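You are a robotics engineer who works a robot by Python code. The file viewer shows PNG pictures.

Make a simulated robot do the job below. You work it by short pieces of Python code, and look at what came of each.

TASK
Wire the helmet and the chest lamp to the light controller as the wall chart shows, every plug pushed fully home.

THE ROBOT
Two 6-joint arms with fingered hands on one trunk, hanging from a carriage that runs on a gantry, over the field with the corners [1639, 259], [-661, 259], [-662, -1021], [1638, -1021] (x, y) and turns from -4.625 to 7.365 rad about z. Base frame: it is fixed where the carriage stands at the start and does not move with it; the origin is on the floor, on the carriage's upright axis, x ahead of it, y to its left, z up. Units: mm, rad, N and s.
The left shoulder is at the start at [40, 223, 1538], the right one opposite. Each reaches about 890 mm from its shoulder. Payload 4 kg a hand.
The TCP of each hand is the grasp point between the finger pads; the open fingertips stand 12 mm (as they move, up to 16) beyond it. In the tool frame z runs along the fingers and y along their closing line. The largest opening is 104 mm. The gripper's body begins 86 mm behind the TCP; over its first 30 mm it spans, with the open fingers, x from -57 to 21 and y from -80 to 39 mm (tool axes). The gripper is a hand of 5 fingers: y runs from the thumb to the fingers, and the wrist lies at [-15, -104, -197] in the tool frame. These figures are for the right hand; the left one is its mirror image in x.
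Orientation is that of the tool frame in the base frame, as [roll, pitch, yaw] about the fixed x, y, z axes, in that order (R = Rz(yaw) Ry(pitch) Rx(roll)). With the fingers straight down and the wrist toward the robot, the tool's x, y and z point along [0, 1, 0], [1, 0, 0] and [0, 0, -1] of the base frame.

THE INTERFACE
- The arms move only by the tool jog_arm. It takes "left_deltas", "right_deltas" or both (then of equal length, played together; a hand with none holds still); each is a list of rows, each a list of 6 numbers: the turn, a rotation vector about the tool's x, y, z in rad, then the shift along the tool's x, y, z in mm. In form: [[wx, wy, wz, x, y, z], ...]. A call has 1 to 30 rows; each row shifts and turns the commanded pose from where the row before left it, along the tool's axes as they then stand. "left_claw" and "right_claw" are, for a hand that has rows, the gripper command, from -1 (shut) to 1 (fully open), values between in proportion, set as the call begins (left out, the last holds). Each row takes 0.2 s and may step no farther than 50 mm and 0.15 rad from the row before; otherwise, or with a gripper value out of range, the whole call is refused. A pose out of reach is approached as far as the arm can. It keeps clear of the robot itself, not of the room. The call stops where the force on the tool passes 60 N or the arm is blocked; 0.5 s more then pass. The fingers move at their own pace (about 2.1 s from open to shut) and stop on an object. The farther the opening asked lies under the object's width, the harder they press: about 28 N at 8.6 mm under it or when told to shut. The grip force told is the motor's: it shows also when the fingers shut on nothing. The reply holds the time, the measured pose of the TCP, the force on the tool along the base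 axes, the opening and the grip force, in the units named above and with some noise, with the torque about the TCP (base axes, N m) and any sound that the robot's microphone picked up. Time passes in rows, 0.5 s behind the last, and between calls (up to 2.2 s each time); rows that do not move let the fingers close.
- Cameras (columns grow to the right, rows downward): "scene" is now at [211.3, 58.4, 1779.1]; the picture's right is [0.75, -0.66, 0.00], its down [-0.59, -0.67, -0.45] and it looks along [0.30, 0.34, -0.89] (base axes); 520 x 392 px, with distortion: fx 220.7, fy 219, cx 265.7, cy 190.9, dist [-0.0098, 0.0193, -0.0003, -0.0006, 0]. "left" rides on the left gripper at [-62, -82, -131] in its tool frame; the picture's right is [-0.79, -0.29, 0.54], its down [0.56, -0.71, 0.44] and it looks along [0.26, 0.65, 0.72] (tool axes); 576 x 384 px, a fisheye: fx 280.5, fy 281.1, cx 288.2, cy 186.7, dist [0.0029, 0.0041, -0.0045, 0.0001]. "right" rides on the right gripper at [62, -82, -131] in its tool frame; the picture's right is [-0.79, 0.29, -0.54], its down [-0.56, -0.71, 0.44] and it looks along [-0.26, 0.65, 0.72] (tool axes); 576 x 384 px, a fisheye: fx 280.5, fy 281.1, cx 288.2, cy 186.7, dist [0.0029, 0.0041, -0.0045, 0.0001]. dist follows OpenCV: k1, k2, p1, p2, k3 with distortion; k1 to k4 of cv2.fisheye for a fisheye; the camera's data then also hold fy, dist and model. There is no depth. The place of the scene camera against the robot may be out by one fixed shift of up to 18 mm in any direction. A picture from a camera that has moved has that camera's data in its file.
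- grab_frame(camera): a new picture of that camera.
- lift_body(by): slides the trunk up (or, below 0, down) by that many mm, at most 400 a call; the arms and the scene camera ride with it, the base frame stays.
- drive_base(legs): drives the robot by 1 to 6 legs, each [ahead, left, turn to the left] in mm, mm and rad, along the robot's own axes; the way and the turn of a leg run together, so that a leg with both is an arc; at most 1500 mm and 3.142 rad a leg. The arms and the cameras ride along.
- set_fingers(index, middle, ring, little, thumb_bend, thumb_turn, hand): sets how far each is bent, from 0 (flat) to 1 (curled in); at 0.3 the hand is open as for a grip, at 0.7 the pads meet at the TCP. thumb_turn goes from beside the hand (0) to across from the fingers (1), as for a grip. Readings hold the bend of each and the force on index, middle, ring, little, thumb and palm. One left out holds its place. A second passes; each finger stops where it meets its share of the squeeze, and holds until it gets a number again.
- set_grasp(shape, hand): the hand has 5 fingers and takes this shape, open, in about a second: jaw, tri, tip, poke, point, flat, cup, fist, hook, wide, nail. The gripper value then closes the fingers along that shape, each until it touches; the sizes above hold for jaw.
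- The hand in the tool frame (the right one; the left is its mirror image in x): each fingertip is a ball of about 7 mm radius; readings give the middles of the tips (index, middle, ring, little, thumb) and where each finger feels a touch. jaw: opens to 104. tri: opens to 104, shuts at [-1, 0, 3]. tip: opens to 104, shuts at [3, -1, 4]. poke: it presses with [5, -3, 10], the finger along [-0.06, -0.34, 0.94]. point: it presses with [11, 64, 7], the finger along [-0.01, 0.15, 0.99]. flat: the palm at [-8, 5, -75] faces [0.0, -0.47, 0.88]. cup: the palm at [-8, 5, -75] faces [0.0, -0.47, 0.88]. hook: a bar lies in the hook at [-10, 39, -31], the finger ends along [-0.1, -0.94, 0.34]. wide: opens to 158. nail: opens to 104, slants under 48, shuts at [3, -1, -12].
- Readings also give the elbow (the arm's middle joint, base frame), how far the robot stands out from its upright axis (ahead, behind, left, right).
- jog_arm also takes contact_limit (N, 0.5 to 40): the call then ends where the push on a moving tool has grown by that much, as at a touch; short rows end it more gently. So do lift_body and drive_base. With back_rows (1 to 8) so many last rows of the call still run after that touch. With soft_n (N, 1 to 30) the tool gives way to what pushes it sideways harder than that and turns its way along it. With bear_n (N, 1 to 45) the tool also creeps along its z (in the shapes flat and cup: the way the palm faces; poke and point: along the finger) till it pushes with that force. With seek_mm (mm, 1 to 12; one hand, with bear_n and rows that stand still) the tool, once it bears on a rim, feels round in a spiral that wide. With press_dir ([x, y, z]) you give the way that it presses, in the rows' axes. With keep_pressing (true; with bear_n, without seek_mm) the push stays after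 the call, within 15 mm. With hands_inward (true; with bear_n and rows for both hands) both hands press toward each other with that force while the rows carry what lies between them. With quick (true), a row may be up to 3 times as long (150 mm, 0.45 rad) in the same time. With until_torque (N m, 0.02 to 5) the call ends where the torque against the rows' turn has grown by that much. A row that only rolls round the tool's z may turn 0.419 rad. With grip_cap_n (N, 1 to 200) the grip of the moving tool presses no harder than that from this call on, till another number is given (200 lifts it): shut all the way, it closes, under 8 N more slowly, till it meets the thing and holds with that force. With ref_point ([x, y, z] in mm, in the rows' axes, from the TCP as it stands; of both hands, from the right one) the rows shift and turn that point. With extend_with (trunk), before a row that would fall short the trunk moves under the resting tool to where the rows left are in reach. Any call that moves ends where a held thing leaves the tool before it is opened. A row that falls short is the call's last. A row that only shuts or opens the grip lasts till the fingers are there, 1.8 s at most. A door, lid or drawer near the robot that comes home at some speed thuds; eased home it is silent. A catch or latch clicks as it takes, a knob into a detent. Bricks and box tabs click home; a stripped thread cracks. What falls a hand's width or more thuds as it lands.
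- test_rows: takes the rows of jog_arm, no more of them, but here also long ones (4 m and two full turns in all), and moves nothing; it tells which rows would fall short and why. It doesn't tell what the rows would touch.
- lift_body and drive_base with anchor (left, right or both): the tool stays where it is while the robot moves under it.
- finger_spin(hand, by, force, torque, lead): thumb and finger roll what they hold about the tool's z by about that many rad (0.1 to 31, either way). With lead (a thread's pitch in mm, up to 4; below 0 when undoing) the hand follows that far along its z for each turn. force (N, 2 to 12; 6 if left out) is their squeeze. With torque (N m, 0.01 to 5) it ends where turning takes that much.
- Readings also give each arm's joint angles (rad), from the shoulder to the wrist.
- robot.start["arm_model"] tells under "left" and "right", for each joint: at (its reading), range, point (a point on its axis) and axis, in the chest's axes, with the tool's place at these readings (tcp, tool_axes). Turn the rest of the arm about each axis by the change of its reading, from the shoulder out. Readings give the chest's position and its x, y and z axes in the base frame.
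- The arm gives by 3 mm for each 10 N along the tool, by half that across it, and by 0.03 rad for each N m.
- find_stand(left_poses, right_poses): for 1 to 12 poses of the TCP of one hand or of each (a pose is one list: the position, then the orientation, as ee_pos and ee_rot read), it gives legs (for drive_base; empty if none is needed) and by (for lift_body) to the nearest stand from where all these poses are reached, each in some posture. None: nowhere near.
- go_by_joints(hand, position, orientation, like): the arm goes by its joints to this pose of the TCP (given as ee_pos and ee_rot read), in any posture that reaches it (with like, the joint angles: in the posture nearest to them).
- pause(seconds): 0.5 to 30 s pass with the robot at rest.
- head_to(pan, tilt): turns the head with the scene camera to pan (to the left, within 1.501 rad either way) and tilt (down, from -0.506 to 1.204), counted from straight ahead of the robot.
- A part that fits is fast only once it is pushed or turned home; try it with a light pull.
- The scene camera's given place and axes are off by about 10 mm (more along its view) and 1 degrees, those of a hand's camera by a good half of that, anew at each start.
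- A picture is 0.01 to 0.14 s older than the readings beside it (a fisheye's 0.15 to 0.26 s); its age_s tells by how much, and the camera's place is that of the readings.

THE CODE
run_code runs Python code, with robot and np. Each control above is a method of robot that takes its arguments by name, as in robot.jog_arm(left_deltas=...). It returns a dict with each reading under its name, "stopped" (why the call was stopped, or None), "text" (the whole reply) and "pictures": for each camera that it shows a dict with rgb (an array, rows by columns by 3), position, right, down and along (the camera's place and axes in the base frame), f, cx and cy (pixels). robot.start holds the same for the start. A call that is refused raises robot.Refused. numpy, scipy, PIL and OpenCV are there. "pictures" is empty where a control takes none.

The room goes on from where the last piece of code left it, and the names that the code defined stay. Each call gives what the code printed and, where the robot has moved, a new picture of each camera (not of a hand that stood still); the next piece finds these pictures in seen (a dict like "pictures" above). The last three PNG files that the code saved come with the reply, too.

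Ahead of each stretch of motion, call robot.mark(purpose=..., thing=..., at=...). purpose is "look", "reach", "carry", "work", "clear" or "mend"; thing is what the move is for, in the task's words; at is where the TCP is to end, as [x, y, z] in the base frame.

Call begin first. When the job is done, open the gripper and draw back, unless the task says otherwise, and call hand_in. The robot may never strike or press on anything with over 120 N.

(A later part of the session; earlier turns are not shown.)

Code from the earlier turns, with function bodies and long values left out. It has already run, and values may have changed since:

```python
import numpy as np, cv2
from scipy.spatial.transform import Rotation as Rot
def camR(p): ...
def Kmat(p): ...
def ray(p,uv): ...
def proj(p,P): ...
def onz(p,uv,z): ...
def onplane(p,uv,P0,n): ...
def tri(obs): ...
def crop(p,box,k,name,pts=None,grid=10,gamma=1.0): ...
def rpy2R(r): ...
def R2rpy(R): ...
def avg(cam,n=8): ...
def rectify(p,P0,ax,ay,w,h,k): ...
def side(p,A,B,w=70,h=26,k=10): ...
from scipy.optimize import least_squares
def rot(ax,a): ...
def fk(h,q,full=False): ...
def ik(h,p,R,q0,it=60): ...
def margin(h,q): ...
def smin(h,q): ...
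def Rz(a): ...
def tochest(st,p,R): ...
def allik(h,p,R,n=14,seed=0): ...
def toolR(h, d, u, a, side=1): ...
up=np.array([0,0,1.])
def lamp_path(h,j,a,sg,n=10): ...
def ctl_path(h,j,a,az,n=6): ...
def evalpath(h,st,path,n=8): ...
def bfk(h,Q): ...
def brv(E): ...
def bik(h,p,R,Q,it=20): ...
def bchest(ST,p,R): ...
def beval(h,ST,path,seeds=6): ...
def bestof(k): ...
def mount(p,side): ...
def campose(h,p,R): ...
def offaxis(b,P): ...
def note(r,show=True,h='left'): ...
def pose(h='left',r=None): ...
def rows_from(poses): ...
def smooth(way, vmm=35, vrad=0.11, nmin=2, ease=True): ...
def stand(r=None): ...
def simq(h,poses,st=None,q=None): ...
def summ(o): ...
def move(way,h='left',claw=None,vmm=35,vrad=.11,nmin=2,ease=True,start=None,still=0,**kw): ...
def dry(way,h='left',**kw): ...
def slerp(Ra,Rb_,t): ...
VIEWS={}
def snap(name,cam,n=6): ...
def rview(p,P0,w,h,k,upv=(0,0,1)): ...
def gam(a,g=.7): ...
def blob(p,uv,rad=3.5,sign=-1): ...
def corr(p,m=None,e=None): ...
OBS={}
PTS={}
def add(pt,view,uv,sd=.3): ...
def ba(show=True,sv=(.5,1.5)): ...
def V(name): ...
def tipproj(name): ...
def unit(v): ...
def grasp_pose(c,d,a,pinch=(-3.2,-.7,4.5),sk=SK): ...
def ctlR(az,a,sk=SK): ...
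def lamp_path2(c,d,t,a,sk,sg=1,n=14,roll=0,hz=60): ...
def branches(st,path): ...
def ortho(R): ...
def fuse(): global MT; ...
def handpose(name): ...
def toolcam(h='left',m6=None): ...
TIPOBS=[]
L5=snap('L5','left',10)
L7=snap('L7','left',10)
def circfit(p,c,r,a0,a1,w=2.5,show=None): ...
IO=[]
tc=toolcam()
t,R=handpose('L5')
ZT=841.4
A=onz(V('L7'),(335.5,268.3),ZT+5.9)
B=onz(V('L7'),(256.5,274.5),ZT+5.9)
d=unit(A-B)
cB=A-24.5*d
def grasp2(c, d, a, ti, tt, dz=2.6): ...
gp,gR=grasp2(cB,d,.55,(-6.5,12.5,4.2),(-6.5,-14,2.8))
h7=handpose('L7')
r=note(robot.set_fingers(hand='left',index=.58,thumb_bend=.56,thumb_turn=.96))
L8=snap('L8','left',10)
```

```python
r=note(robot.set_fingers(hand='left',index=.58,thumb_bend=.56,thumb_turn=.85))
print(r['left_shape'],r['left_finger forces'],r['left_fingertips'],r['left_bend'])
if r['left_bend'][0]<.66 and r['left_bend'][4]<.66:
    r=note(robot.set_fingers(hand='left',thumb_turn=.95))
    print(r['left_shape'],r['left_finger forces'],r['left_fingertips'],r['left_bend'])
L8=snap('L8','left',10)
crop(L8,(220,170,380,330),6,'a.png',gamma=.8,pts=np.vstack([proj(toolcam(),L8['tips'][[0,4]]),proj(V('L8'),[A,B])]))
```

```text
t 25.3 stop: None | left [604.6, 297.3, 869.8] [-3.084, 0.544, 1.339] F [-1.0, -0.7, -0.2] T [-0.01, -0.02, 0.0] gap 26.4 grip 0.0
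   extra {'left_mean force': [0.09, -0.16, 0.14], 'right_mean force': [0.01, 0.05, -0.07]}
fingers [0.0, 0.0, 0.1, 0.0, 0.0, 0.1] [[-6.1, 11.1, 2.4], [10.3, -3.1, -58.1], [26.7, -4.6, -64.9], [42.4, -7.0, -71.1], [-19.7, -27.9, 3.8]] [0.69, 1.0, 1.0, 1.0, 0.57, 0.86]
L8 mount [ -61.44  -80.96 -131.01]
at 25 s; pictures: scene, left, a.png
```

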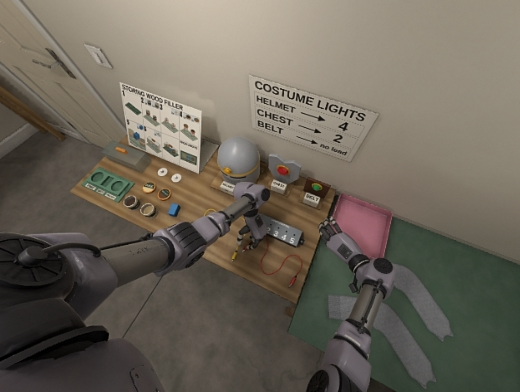

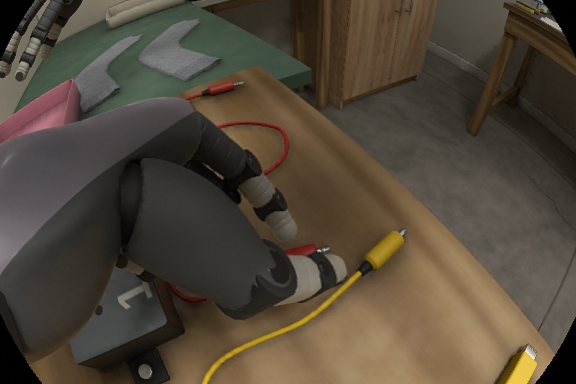

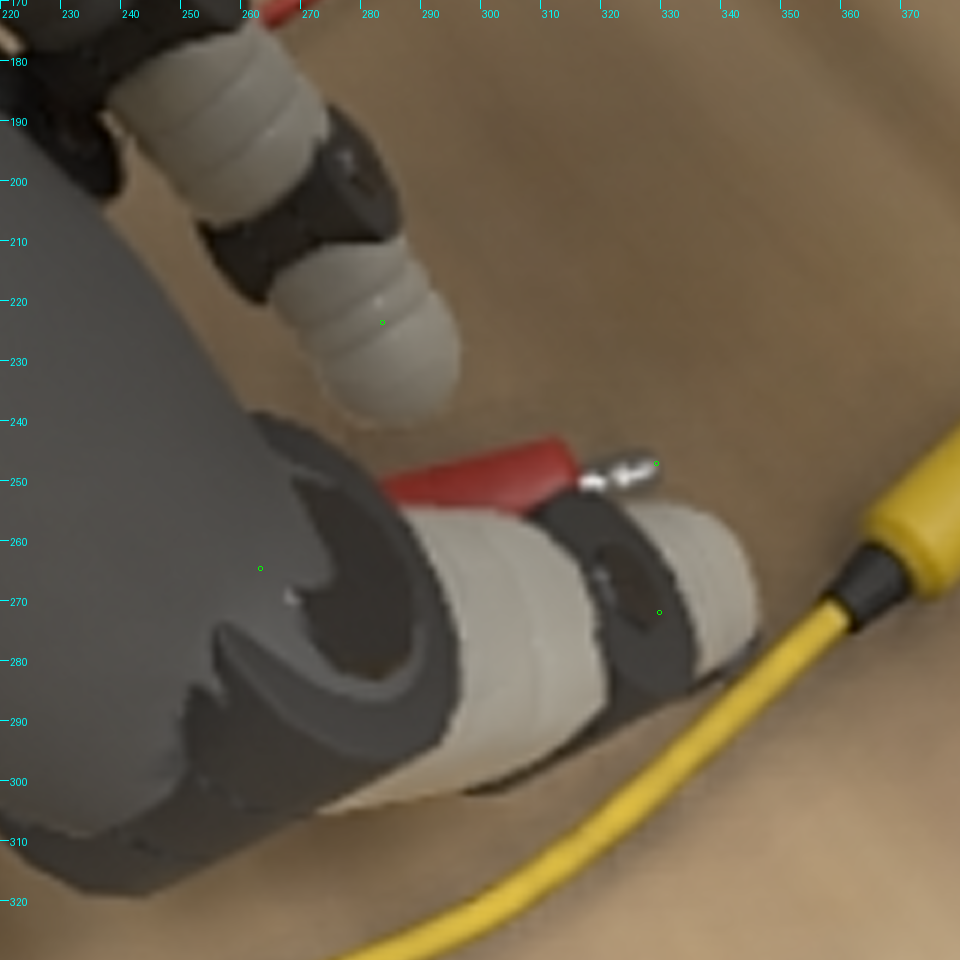

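```python
r=note(robot.set_fingers(hand='left',index=.58,thumb_bend=.58,thumb_turn=.94))
print(r['left_shape'],r['left_finger forces'],r['left_fingertips'],r['left_bend'])
L8=snap('L8','left',10)
crop(L8,(220,170,380,330),6,'a.png',gamma=.8,pts=np.vstack([proj(toolcam(),L8['tips'][[0,4]]),proj(V('L8'),[A,B])]))
```

```text
t 26.2 stop: None | left [604.6, 297.3, 869.8] [-3.084, 0.544, 1.339] F [0.3, 0.2, 0.7] T [-0.04, 0.04, 0.02] gap 33.8 grip 0.1
   extra {'left_mean force': [-0.36, 0.13, -0.05], 'right_mean force': [0.32, 0.32, -0.02]}
fingers [0.0, 0.0, 0.0, 0.0, 0.0, 0.0] [[-7.3, 22.4, 4.3], [10.3, -3.1, -58.1], [26.7, -4.6, -64.9], [42.4, -7.0, -71.1], [-8.2, -26.4, 2.1]] [0.58, 1.0, 1.0, 1.0, 0.56, 0.95]
L8 mount [ -61.44  -80.96 -131.01]
at 26 s; pictures: scene, left, a.png
```

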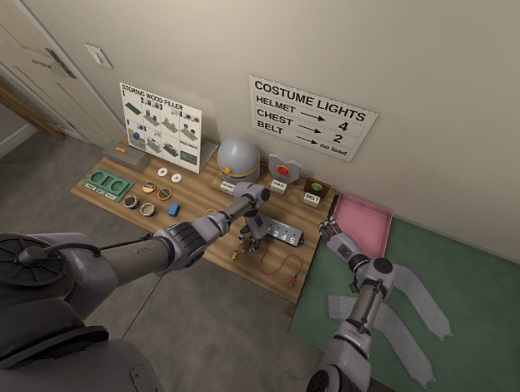

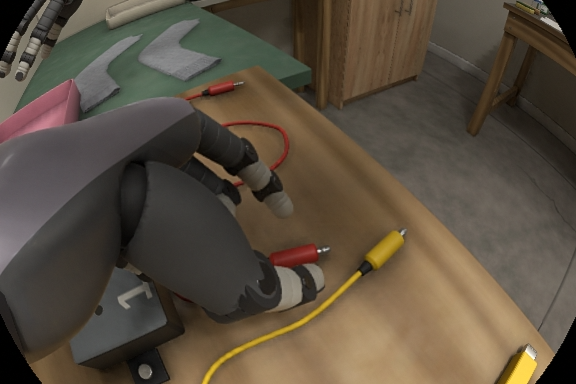

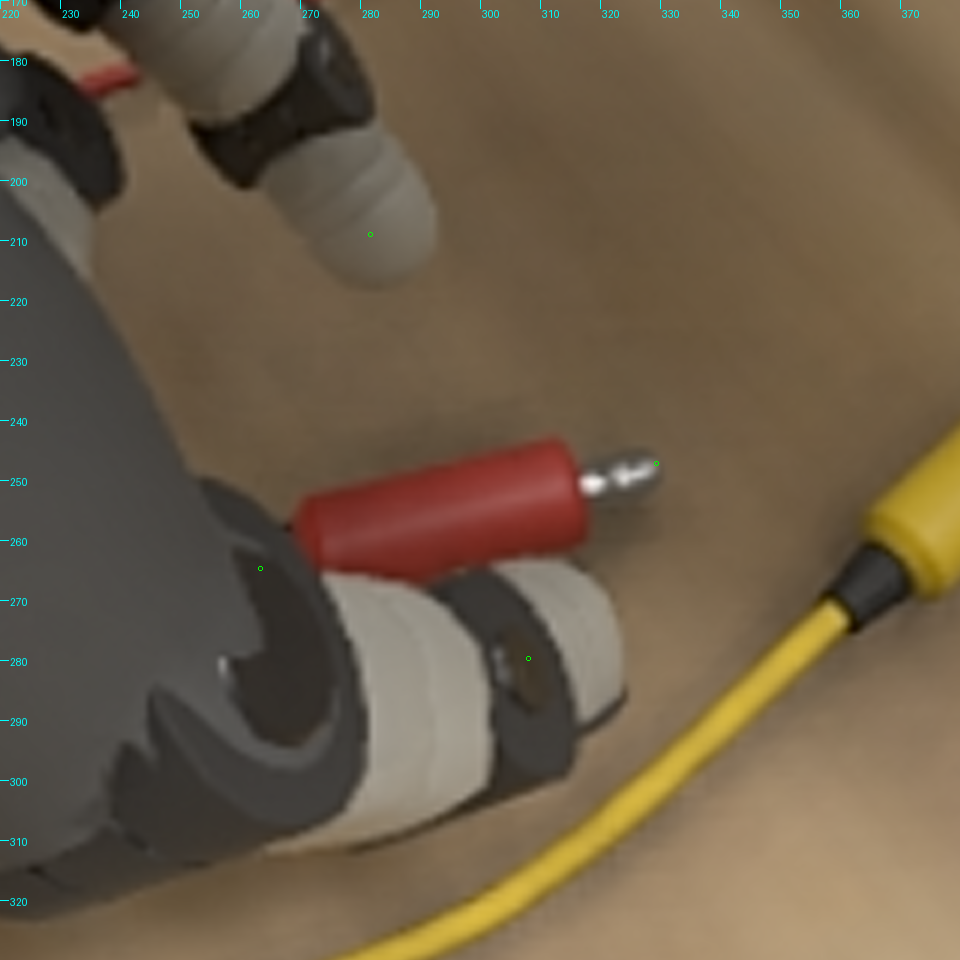

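```python
fuse();h8=L8['tcp'];print(h8[0],gp)
ps=smooth([h8,(gp+[0,0,6],gR)],6,.03,3,False)+[(gp+[0,0,z],gR) for z in(4,2.5,1,0,-1,-2,-3)]
r=note(robot.jog_arm(left_deltas=rows_from(ps),contact_limit=2.5,grip_cap_n=16))
print(r['left_finger forces'],r['left_fingertips']);t,R=pose();print(t+np.array(r['left_fingertips'])[[0,4]]@R.T)
L9=snap('L9','left',10)
crop(L9,(220,170,380,330),6,'a.png',gamma=.8,pts=np.vstack([proj(toolcam(),L9['tips'][[0,4]]),proj(V('L9'),[A,B])]))
```

```text
[604.7  297.2  869.67] [605.13 297.   849.27]
t 28.6 stop: stopped in row 9 (left hand): the force on the tool changed by as much as was asked; the commanded pose now lies on the row's line, as far along as the tool got | left [605.5, 296.8, 849.5] [-3.083, 0.549, 1.332] F [-1.1, 1.1, 3.5] T [-0.05, -0.1, -0.02] gap 34.4 grip 0.9
   extra {'left_touch': [[-3.2, 25.5, 11.7], None, None, None, None], "left joints allow a turn about the tool's z of": [0.0, -3.316], 'stopped in row 9 (left hand)': "the force on the tool changed by as much as was asked; the commanded pose now lies on the row's line, as far along as the tool got"}
[2.7, 0.0, 0.1, 0.1, 0.0, 0.0] [[-7.9, 23.8, 4.0], [10.3, -3.1, -58.1], [26.7, -4.6, -64.9], [42.4, -7.0, -71.1], [-8.2, -26.4, 2.1]]
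[[626.1  281.96 849.03]
 [578.05 295.99 853.31]]
L9 mount [ -60.71  -82.61 -130.93]
at 29 s; pictures: scene, left, a.png
```

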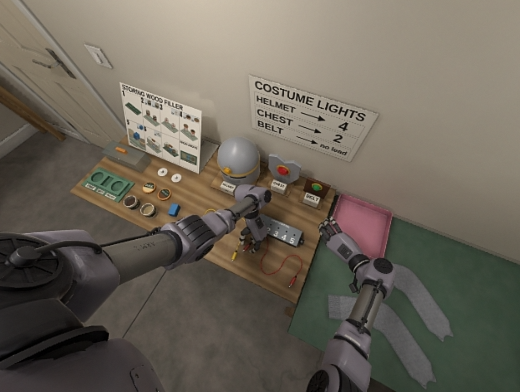

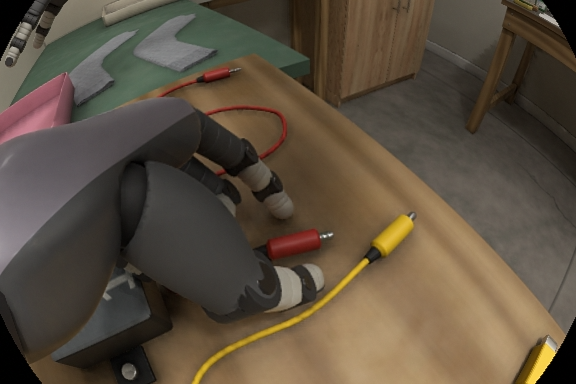

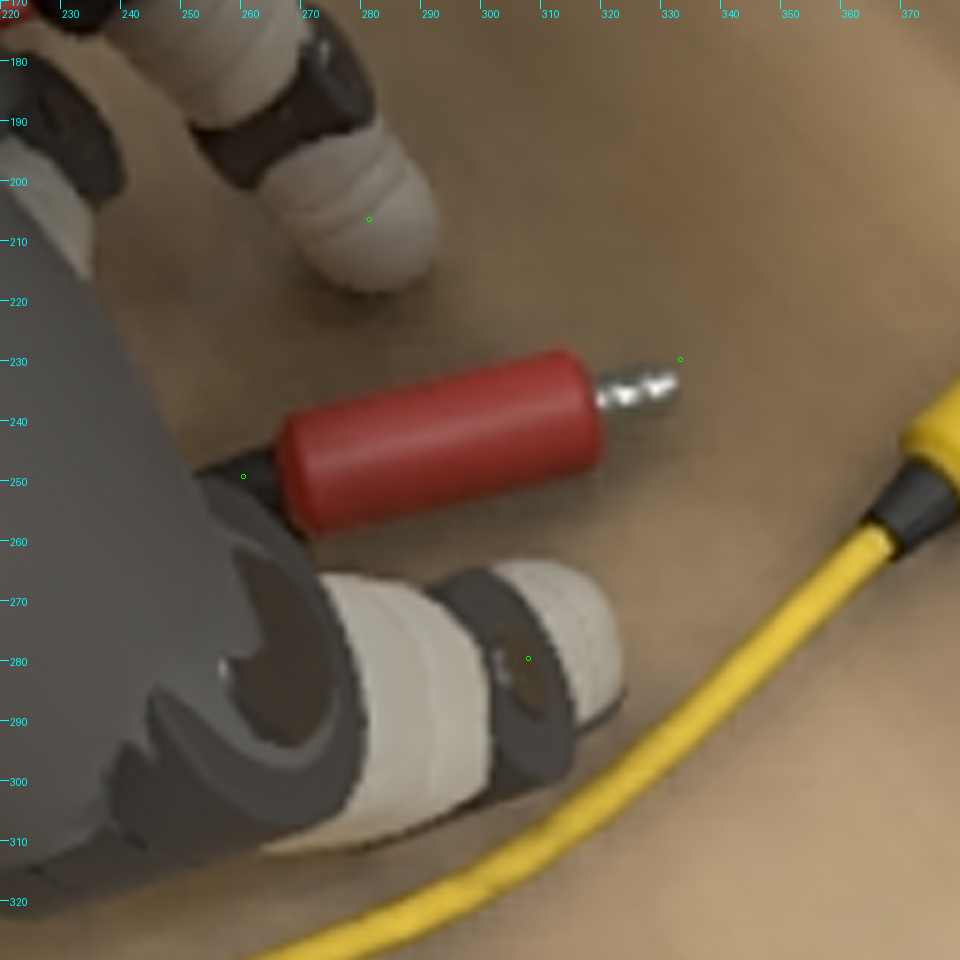

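```python
r=note(robot.set_fingers(hand='left',index=.72,thumb_bend=.71,thumb_turn=.95))
print(r['left_finger forces'],r['left_fingertips'],r['left_bend']);t,R=pose();print(t+np.array(r['left_fingertips'])[[0,4]]@R.T)
L10=snap('L10','left',10)
crop(L10,(230,180,360,300),7,'a.png',gamma=.8,pts=proj(toolcam(),L10['tips'][[0,4]]))
```

```text
t 29.4 stop: None | left [605.8, 297.6, 851.5] [-3.088, 0.549, 1.327] F [2.1, -0.4, 5.6] T [-0.07, -0.1, 0.01] gap 14.2 grip 2.8
   extra {'left_mean force': [0.66, -0.16, 4.21], 'left_touch': [[-3.0, 24.2, 12.8], None, None, None, None], 'right_mean force': [0.15, 0.04, 0.09]}
[5.4, 0.0, 0.1, 0.0, 0.1, 0.0] [[-7.6, 21.6, 5.9], [10.3, -3.1, -58.1], [26.7, -4.6, -64.9], [42.4, -7.0, -71.1], [-6.4, -7.4, 3.3]] [0.57, 1.0, 1.0, 1.0, 0.72, 0.98]
[[623.97 282.61 849.45]
 [596.77 292.66 852.37]]
L10 mount [ -61.44  -80.56 -129.79]
at 30 s; pictures: scene, left, a.png
```

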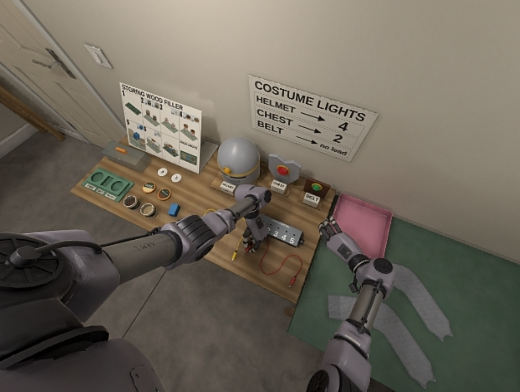

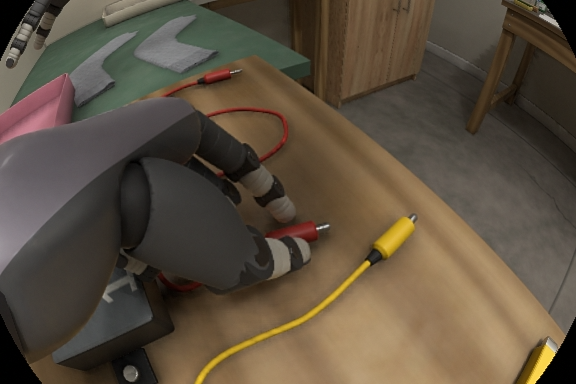

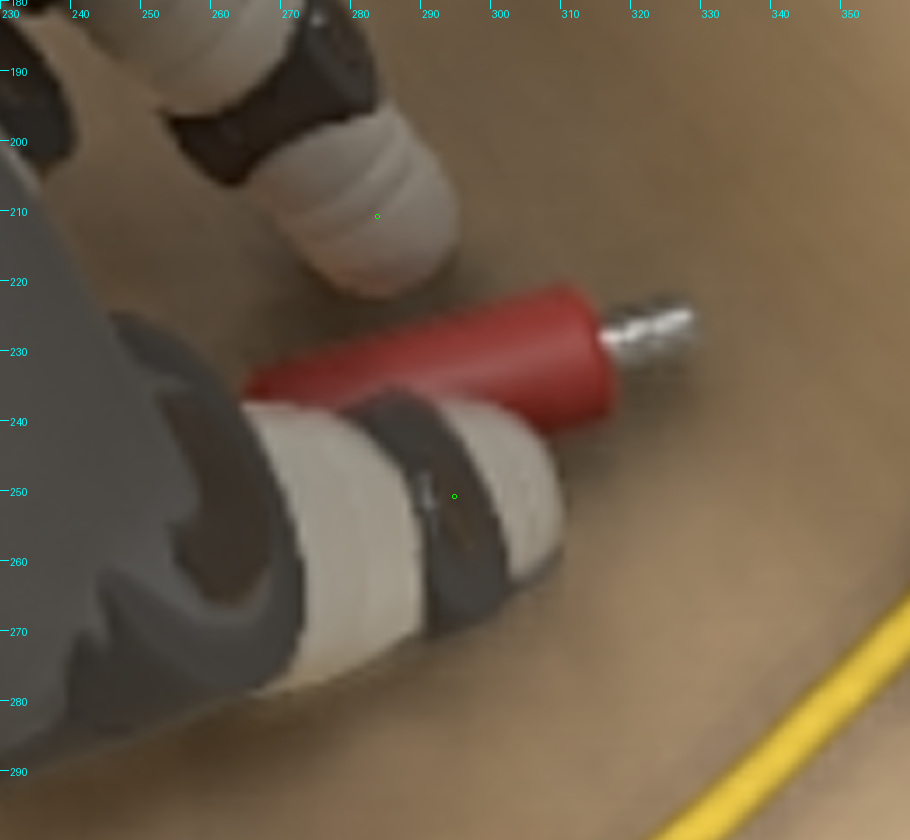

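```python
t,R=pose();ti=t+R@np.array([-7.6,21.6,5.9]);tt=t+R@np.array([-6.4,-7.4,3.3])
ax=unit(np.cross(up,tt-ti));Rr=rot(ax,.05);print(Rr@(tt-ti)-(tt-ti))
r=note(robot.jog_arm(left_deltas=rows_from([(t,R),(ti+Rr@(t-ti)+[0,0,2.5],Rr@R)])))
print(r['left_finger forces'],r['left_fingertips'])
r=note(robot.set_fingers(hand='left',index=.72))
print(r['left_finger forces'],r['left_fingertips'],r['left_bend']);t,R=pose();print(t+np.array(r['left_fingertips'])[[0,4]]@R.T)
L10=snap('L10','left',10)
crop(L10,(230,180,360,300),7,'a.png',gamma=.8,pts=proj(toolcam(),L10['tips'][[0,4]]))
```

```text
[-0.1   0.04 -1.45]
t 30.2 stop: None | left [605.1, 296.1, 851.1] [-3.133, 0.551, 1.304] F [-1.0, -0.1, 0.4] T [0.01, -0.01, -0.05] gap 11.3 grip 0.0
   extra {"left joints allow a turn about the tool's z of": [0.0, -3.316]}
[0.1, 0.1, 0.1, 0.1, 0.1, 0.1] [[-7.0, 18.3, 6.0], [10.3, -3.1, -58.1], [26.7, -4.6, -64.9], [42.4, -7.0, -71.1], [-6.4, -7.4, 3.3]]
t 31.3 stop: None | left [604.8, 296.1, 851.2] [-3.131, 0.553, 1.306] F [-0.3, 0.3, -0.2] T [0.01, -0.04, 0.02] gap 3.8 grip 5.5
   extra {'left_mean force': [-0.05, -0.19, 0.45], 'left_touch': [[-4.3, 6.5, 5.0], None, None, None, [-4.4, -4.9, 4.6]], 'right_mean force': [-0.01, 0.04, -0.03]}
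[5.2, 0.0, 0.0, 0.0, 5.8, 0.0] [[-5.2, 10.0, 3.4], [10.3, -3.1, -58.1], [26.7, -4.6, -64.9], [42.4, -7.0, -71.1], [-6.0, -9.4, 2.6]] [0.69, 1.0, 1.0, 1.0, 0.69, 0.98]
[[612.78 287.44 850.95]
 [594.02 292.37 852.22]]
L10 mount [ -61.78  -82.89 -130.92]
at 31 s; pictures: scene, left, a.png
```

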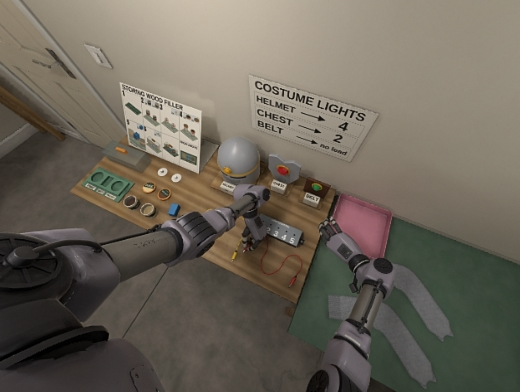

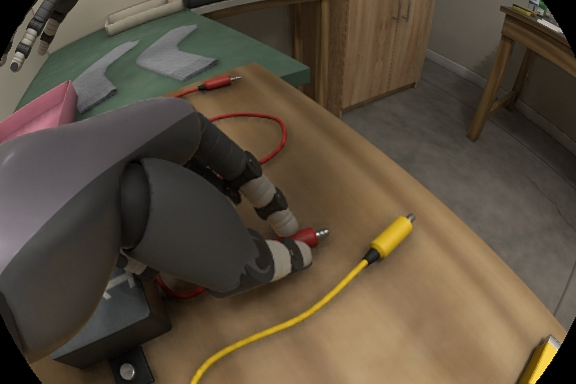

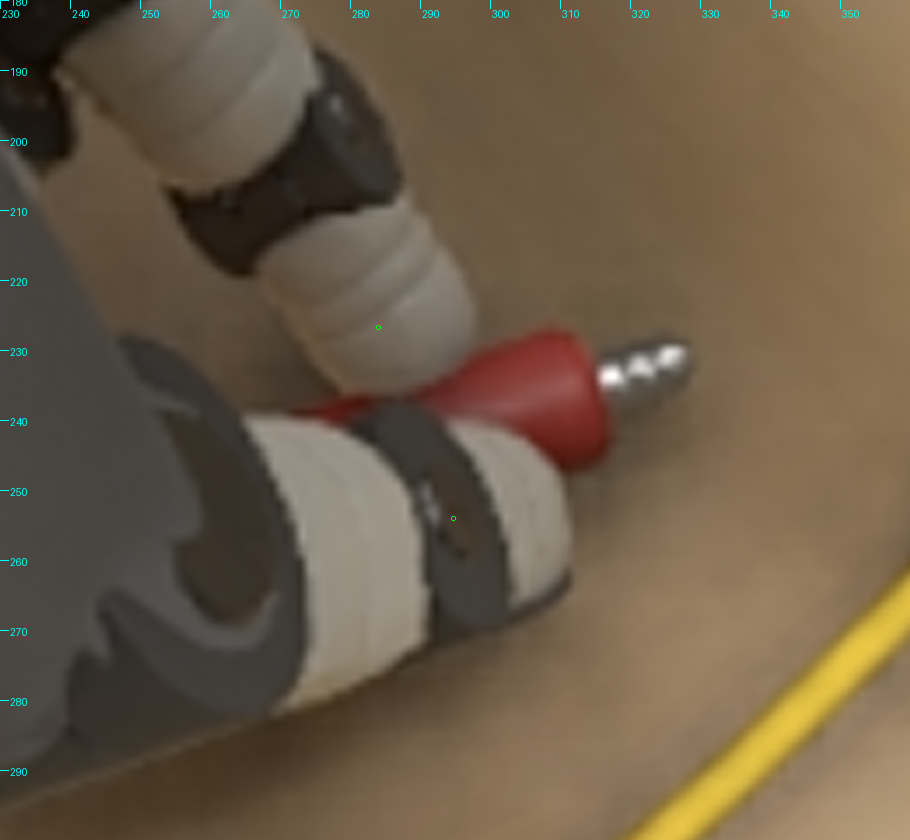

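```python
r=note(robot.set_fingers(hand='left',index=.78,thumb_bend=.77))
print(r['left_finger forces'],r['left_fingertips'],r['left_bend']);t,R=pose();print(t+np.array(r['left_fingertips'])[[0,4]]@R.T)
L11=snap('L11','left',10)
crop(L11,(230,180,360,300),7,'a.png',gamma=.8,pts=proj(toolcam(),L11['tips'][[0,4]]))
```

```text
t 32.2 stop: None | left [604.8, 296.1, 851.2] [-3.131, 0.551, 1.306] F [-0.3, 0.4, -0.4] T [0.05, -0.01, -0.01] gap 2.9 grip 8.0
   extra {'left_mean force': [0.27, -0.18, 0.01], 'left_touch': [[-5.7, 8.8, 5.4], None, None, None, [-6.2, 0.0, 3.5]], 'right_mean force': [-0.01, 0.06, -0.16]}
[8.3, 0.0, 0.0, 0.0, 8.2, 0.1] [[-6.9, 13.5, 4.1], [10.3, -3.1, -58.1], [26.7, -4.6, -64.9], [42.4, -7.0, -71.1], [-6.6, -4.8, 1.9]] [0.66, 1.0, 1.0, 1.0, 0.72, 0.98]
[[615.67 284.76 851.2 ]
 [598.42 291.   853.08]]
L11 mount [ -61.58  -82.77 -131.01]
at 32 s; pictures: scene, a.png
```

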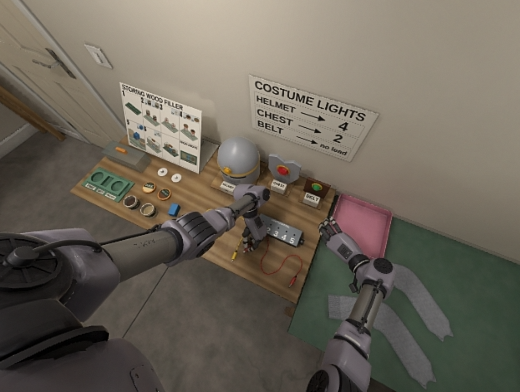

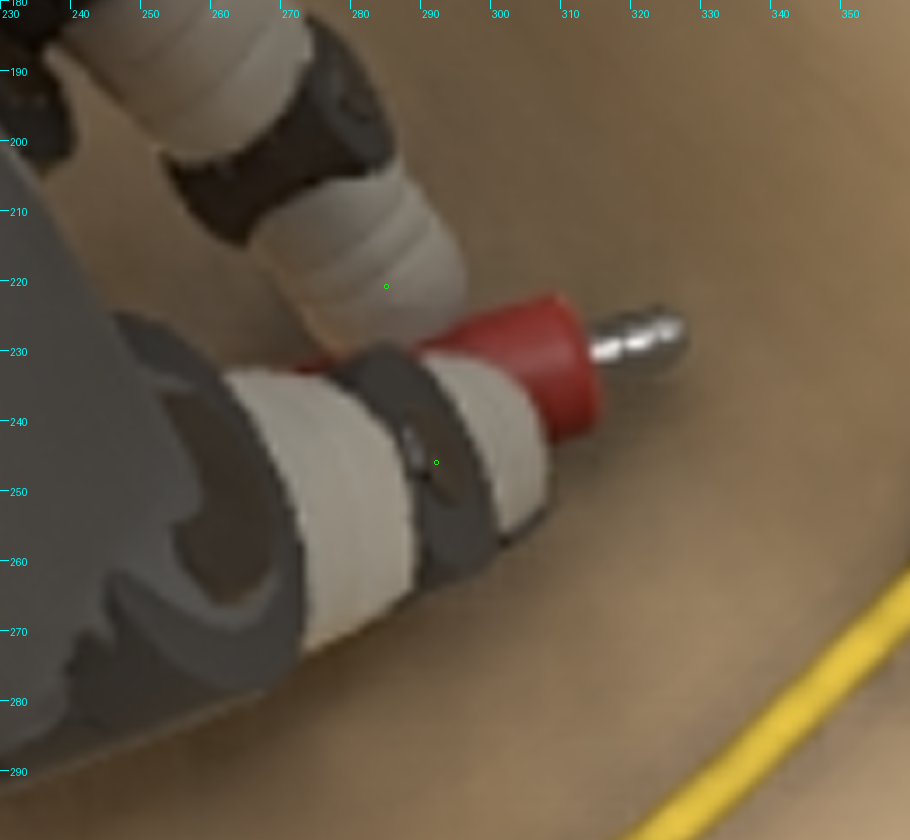

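```python
r=note(robot.set_fingers(hand='left',index=.64,thumb_bend=.69));print(r['left_finger forces'],r['left_fingertips'],r['left_bend'])
t,R=pose()
r=note(robot.jog_arm(left_deltas=[[0,0,0,*(R.T@[0,0,-.6])]]*7,contact_limit=3.0,grip_cap_n=28))
print(r['left_finger forces'],r['left_fingertips']);t,R=pose();print(t+np.array(r['left_fingertips'])[[0,4]]@R.T)
```

```text
t 33.4 stop: None | left [604.8, 296.1, 851.2] [-3.131, 0.553, 1.306] F [-0.6, -0.1, -0.1] T [-0.04, 0.0, 0.0] gap 9.5 grip 0.0
   extra {'left_mean force': [-0.07, 0.03, 0.03], 'right_mean force': [-0.1, 0.07, -0.19]}
[0.0, 0.1, 0.0, 0.1, 0.0, 0.0] [[-7.0, 14.4, 3.7], [10.3, -3.1, -58.1], [26.7, -4.6, -64.9], [42.4, -7.0, -71.1], [-6.2, -10.4, 2.9]] [0.64, 1.0, 1.0, 1.0, 0.69, 0.98]
t 35.0 stop: stopped in row 5 (left hand): the force on the tool changed by as much as was asked; the commanded pose now lies on the row's line, as far along as the tool got | left [605.0, 298.1, 849.6] [-3.131, 0.555, 1.306] F [-0.3, -0.9, 4.1] T [-0.02, 0.06, 0.01] gap 9.4 grip 1.7
   extra {'left_touch': [None, None, None, None, [-2.5, -10.7, 12.4]], "left joints allow a turn about the tool's z of": [0.0, -3.316], 'stopped in row 5 (left hand)': "the force on the tool changed by as much as was asked; the commanded pose now lies on the row's line, as far along as the tool got"}
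[0.3, 0.0, 0.0, 0.0, 4.8, 0.1] [[-7.0, 14.4, 3.7], [10.3, -3.1, -58.1], [26.7, -4.6, -64.9], [42.4, -7.0, -71.1], [-7.7, -8.8, 3.5]]
[[616.77 286.64 850.01]
 [594.29 292.36 850.76]]
at 35 s; pictures: scene, left
```

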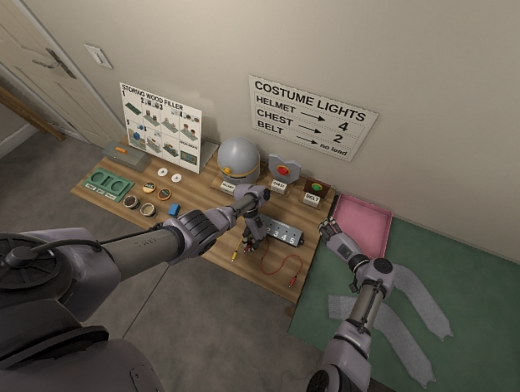

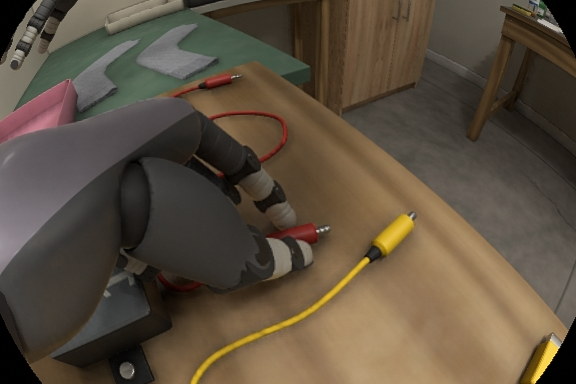

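```python
r=note(robot.set_fingers(hand='left',index=.80,thumb_bend=.77))
print(r['left_finger forces'],r['left_fingertips'],r['left_bend']);t,R=pose();print(t+np.array(r['left_fingertips'])[[0,4]]@R.T)
L12=snap('L12','left',10)
crop(L12,(230,180,360,300),7,'a.png',gamma=.8,pts=proj(toolcam(),L12['tips'][[0,4]]))
```

```text
t 36.0 stop: None | left [604.1, 296.2, 849.4] [-3.135, 0.551, 1.304] F [-0.2, 0.8, 1.1] T [-0.03, 0.01, -0.01] gap 2.9 grip 13.7
   extra {'left_mean force': [-0.76, -0.16, 3.0], 'left_touch': [[-5.7, 10.9, 4.4], None, None, None, [-6.6, 0.1, 3.4]], 'right_mean force': [0.39, 0.12, -0.27]}
[14.5, 0.0, 0.1, 0.1, 13.0, 0.1] [[-7.0, 15.4, 2.7], [10.3, -3.1, -58.1], [26.7, -4.6, -64.9], [42.4, -7.0, -71.1], [-7.9, -2.4, 1.0]] [0.65, 1.0, 1.0, 1.0, 0.71, 0.97]
[[616.98 284.98 850.68]
 [599.87 289.84 852.7 ]]
L12 mount [ -61.01  -80.47 -132.64]
at 36 s; pictures: scene, left, a.png
```

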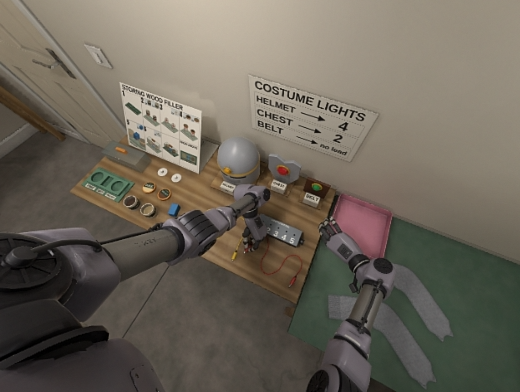

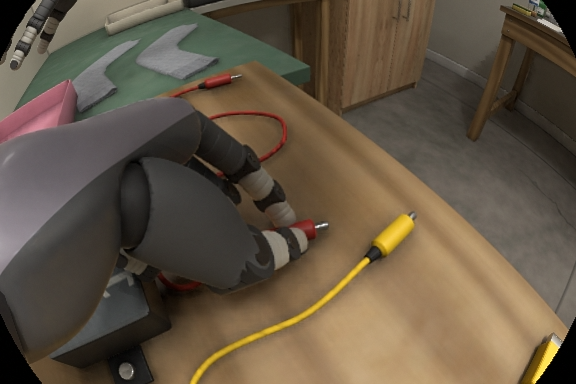

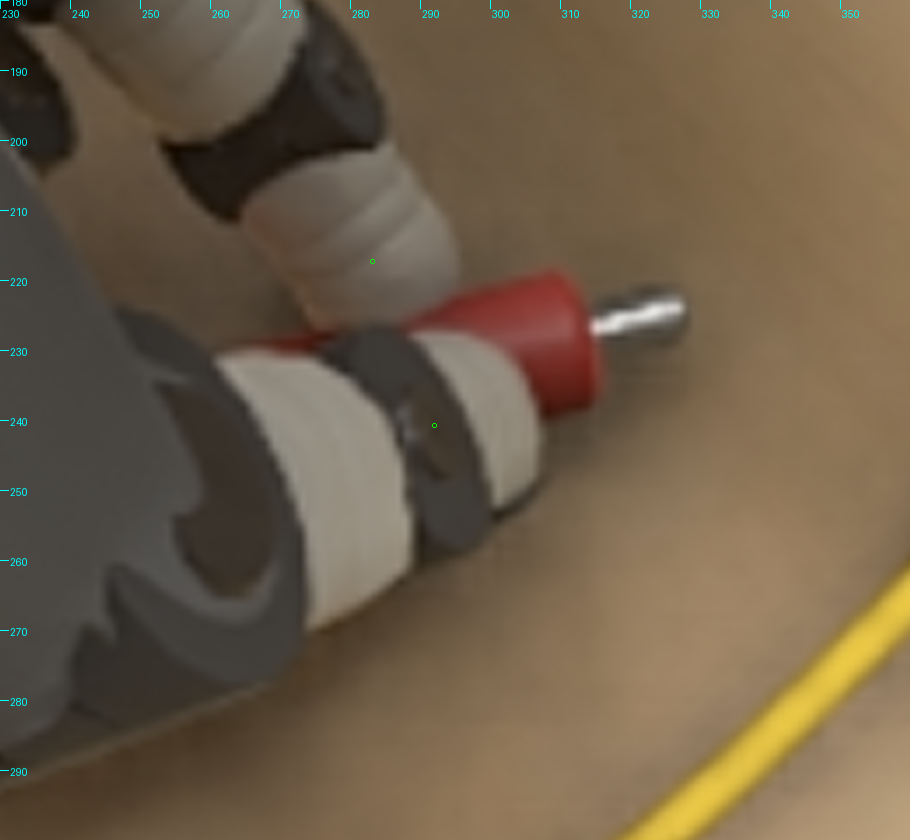

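```python
fuse();t,R=L12['tcp']
A=onz(V('L12'),(328.3,224.3),847.4);F=onz(V('L12'),(311.5,228.6),847.4)
e1=onz(V('L12'),(308,218.6),847.4);e2=onz(V('L12'),(265,229),847.4)
print(R.T@(A-t),R.T@(F-t),R.T@unit(A-F),R.T@unit(e1-e2))
dT=R.T@unit(e1-e2);tipT=R.T@(A-t)
print('centre',tipT-24.5*dT)
def insR(dT,D,az=None,zdir=None):
    # hand orientation that turns the held direction dT into D, the fingers heading as near as can be to zdir
    zdir=np.array([np.cos(np.radians(az)),np.sin(np.radians(az)),0]) if zdir is None else np.array(zdir,float)
    D=unit(D);a=unit(np.array([0,0,1.])-dT*dT[2]);b=unit(zdir-D*(zdir@D))
    return np.array([D,b,np.cross(D,b)]).T@np.array([dT,a,np.cross(dT,a)])
st=stand()
for dz in(0,-30,-55):
  for az in(50,60,70,80,90):
    Ri=insR(dT,[0,0,-1],az);pi=PTS['h2']-Ri@tipT
    ps=smooth([(t,R),(t+[0,0,45],R),(pi+[0,-15,40],Ri),(pi-[0,0,10],Ri)]);print(dz,az,end=' ');summ(simq('left',ps,st+[0,0,0,dz]))
print('cam at home',pi-[0,0,10]+Ri@toolcam()['position'])
```

```text
[-25.59   4.39  18.55] [-16.79   4.83  13.13] [-0.85 -0.04  0.52] [-0.85 -0.04  0.52]
centre [-4.74  5.32  5.71]
0 50 ok False margin 0.0 sing 0.35 maxdq 0.22 q end [-0.01  0.37  1.14  1.71 -1.06 -3.  ]
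0 60 ok True margin 0.08 sing 0.35 maxdq 0.22 q end [-0.11  0.34  1.27  1.72 -0.86 -2.93]
0 70 ok True margin 0.16 sing 0.35 maxdq 0.22 q end [-0.18  0.3   1.37  1.69 -0.66 -2.84]
0 80 ok True margin 0.25 sing 0.35 maxdq 0.22 q end [-0.23  0.23  1.45  1.6  -0.48 -2.74]
0 90 ok True margin 0.25 sing 0.32 maxdq 0.23 q end [-0.27  0.14  1.5   1.44 -0.3  -2.6 ]
-30 50 ok True margin 0.12 sing 0.67 maxdq 0.18 q end [-0.08  0.4   1.33  1.69 -1.03 -2.88]
-30 60 ok True margin 0.17 sing 0.67 maxdq 0.19 q end [-0.17  0.37  1.44  1.66 -0.83 -2.79]
-30 70 ok True margin 0.17 sing 0.6 maxdq 0.19 q end [-0.24  0.31  1.53  1.58 -0.64 -2.68]
-30 80 ok True margin 0.17 sing 0.48 maxdq 0.17 q end [-0.29  0.23  1.6   1.41 -0.47 -2.53]
-30 90 ok True margin 0.17 sing 0.41 maxdq 0.17 q end [-0.32  0.12  1.63  1.16 -0.32 -2.33]
-55 50 ok True margin 0.12 sing 0.84 maxdq 0.17 q end [-0.13  0.43  1.45  1.67 -1.01 -2.78]
-55 60 ok True margin 0.12 sing 0.73 maxdq 0.18 q end [-0.21  0.39  1.56  1.61 -0.81 -2.68]
-55 70 ok True margin 0.12 sing 0.61 maxdq 0.17 q end [-0.28  0.33  1.65  1.49 -0.63 -2.55]
-55 80 ok True margin 0.12 sing 0.53 maxdq 0.15 q end [-0.33  0.23  1.7   1.27 -0.48 -2.37]
-55 90 ok True margin 0.12 sing 0.5 maxdq 0.14 q end [-0.35  0.1   1.72  0.98 -0.35 -2.16]
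cam at home [572.61 271.89 900.73]
at 36 s; pictures: none, as the robot has not moved
```

```python
Ri=insR(dT,[0,0,-1],80);pi=PTS['h2']-Ri@tipT
robot.mark(purpose='carry',thing='red lead, controller plug to socket 2',at=[float(x) for x in pi+[0,0,14]])
r=move([(t+[0,3,30],slerp(R,Ri,.06)),(pi+[-12,-40,50],slerp(R,Ri,.65)),(pi+[0,-4,26],slerp(R,Ri,.97)),(pi+[0,0,14],Ri)],start=(t,R),vmm=16,vrad=.09)
print(r['left_finger forces'],r['left_fingertips'],r['left_bend'],r['left_joint angles'],r['chest position'],pi+[0,0,14],R2rpy(Ri))
L13=snap('L13','left',12);R5=snap('R5','right',12)
crop(L13,(230,150,420,310),6,'a.png',gamma=.8,pts=proj(V('L13'),[PTS['h%d'%i] for i in range(1,6)]))
crop(R5,(170,0,330,130),7,'b.png',gamma=.7)
```

```text
t 40.7 stop: stopped in row 21 (left hand): the held thing left the tool; the commanded pose is now the measured one | left [645.5, 406.5, 923.6] [3.074, -0.976, 1.484] F [0.1, 0.3, 0.6] T [0.0, -0.04, 0.01] gap 0.0 grip 0.1
   extra {"left joints allow a turn about the tool's z of": [1.745, -0.175], 'stopped in row 21 (left hand)': 'the held thing left the tool; the commanded pose is now the measured one'}
[0.0, 0.1, 0.1, 0.1, 0.0, 0.1] [[-6.2, 9.9, 2.4], [10.3, -3.1, -58.1], [26.7, -4.6, -64.9], [42.4, -7.0, -71.1], [-10.3, 1.8, -0.9]] [0.7, 1.0, 1.0, 1.0, 0.75, 0.95] [-0.298, 0.22, 0.0, 1.632, 1.299, -0.487, -2.396] [720.2, -93.0, 1527.9] [647.89 408.58 915.12] [ 3.07 -1.02  1.48]
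L13 mount [ -61.11  -80.1  -131.73]
R5 mount [  62.54  -83.46 -131.44]
at 41 s; pictures: scene, left, a.png, b.png
```

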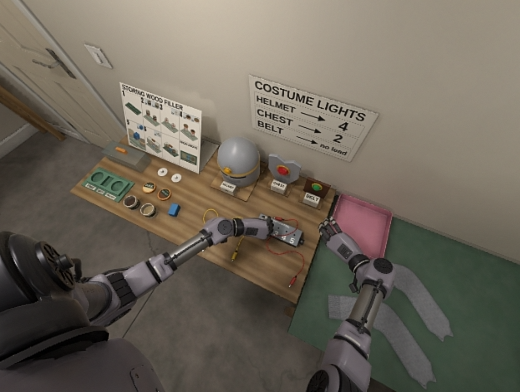

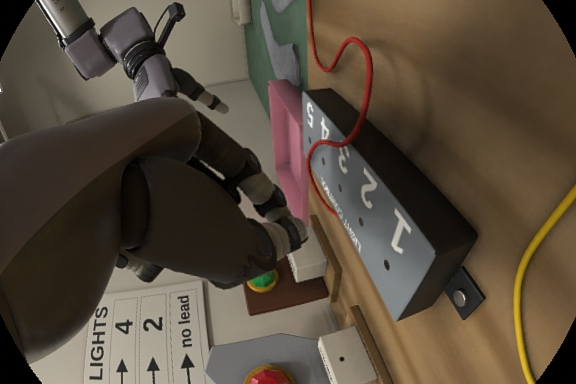

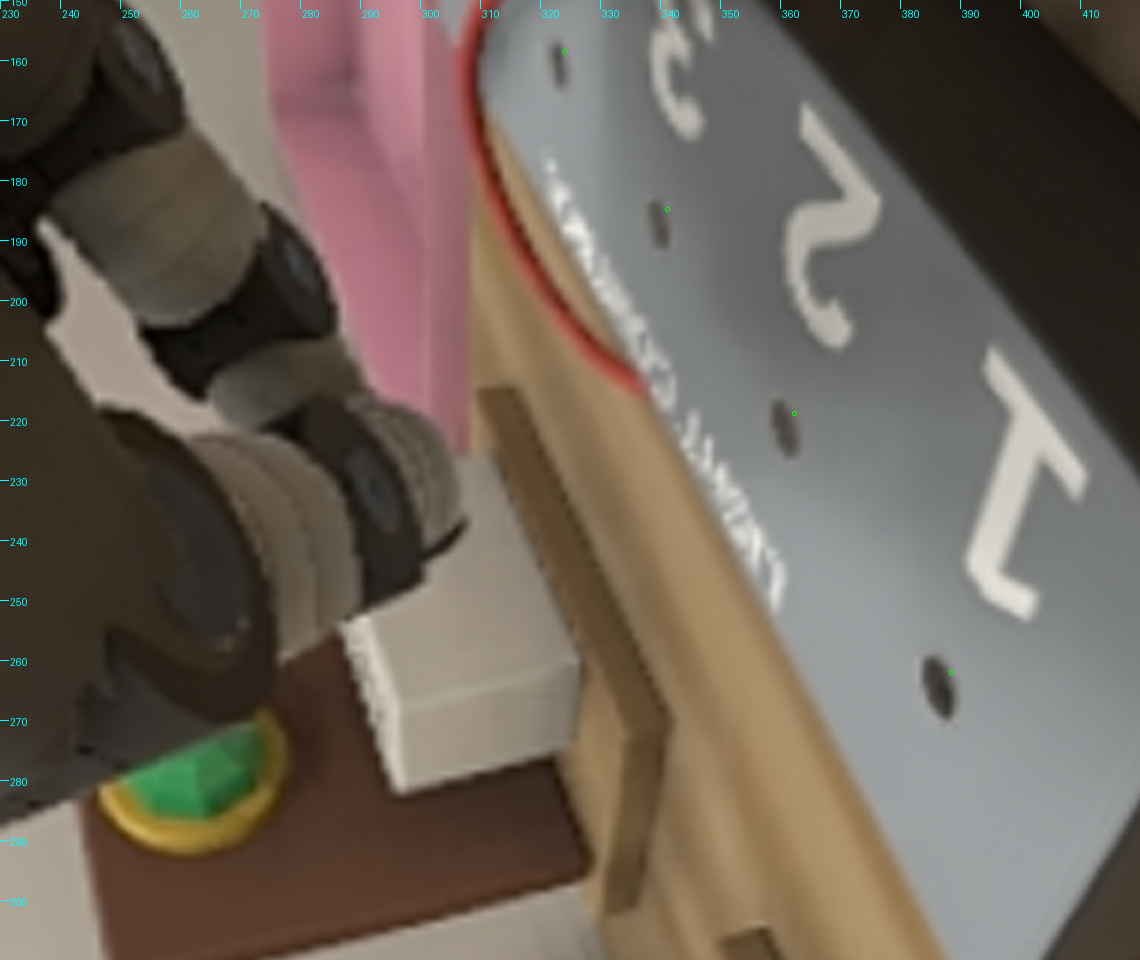

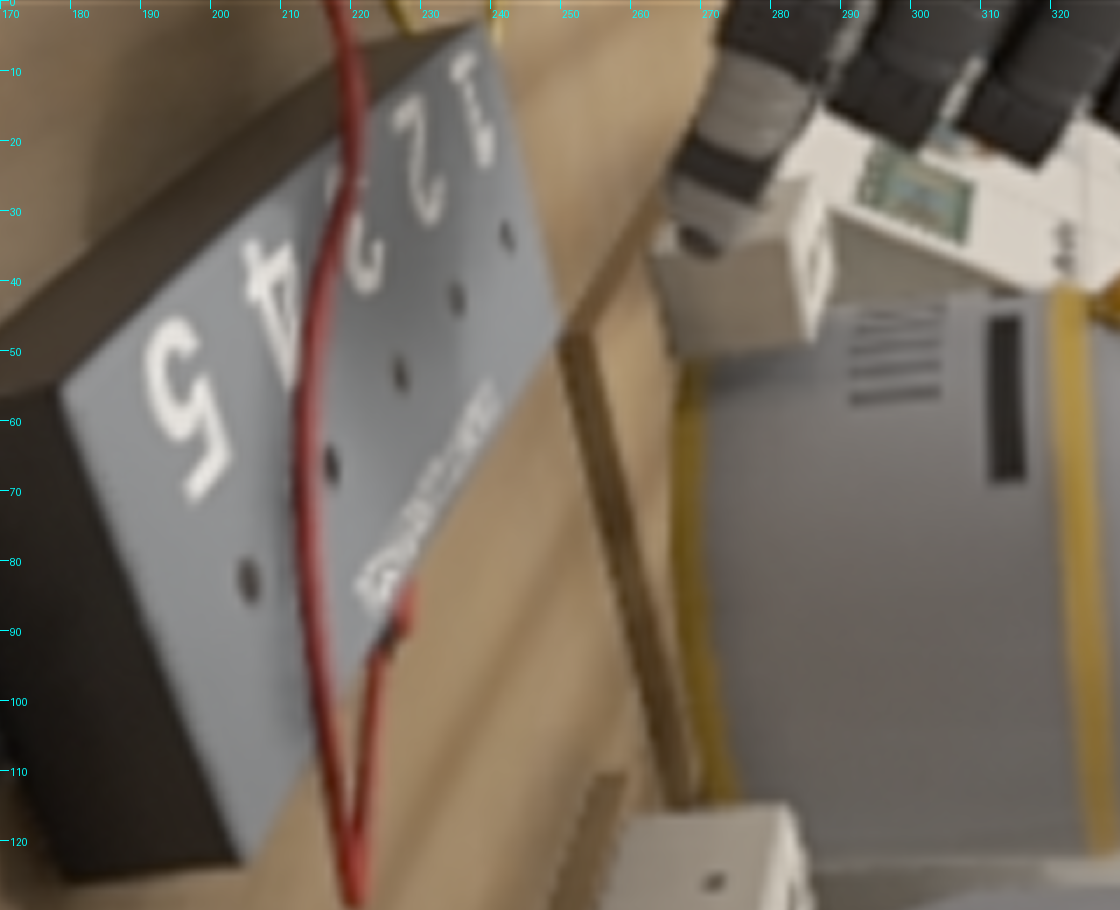

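```python
S3=snap('S3','scene',16)
for n,uv in[('h1',(386.6,264.4)),('h2',(360.8,221.3)),('h3',(339.7,187.2)),('h4',(323.3,161))]: add(n,'L13',blob(L13,uv,6 if n in('h1','h2') else 5),.3)
for n,uv in[('h1',(242.4,33.7)),('h2',(235.3,42.6)),('h3',(227.2,53.5)),('h5',(205.5,83.2))]: add(n,'R5',blob(R5,uv,3.3 if n!='h5' else 4.2),.25)
add('chest','R5',blob(R5,(272,126),3),.25);add('belt','R5',blob(R5,(253.6,202),3),.25)
add('belt','L13',blob(L13,(341,358),4),9)
crop(L13,(280,230,500,384),5,'a.png',gamma=.8,pts=proj(V('L13'),[PTS[k] for k in('chest','belt','screwL','ctrl_fL','ctrl_bL','Cb_fR')]))
crop(S3,(230,170,340,295),9,'b.png',gamma=.8)
crop(R5,(190,50,280,170),9,'c.png',gamma=.7)
OBS.pop(('belt','L13'))
```

```text
at 41 s; pictures: a.png, b.png, c.png
```

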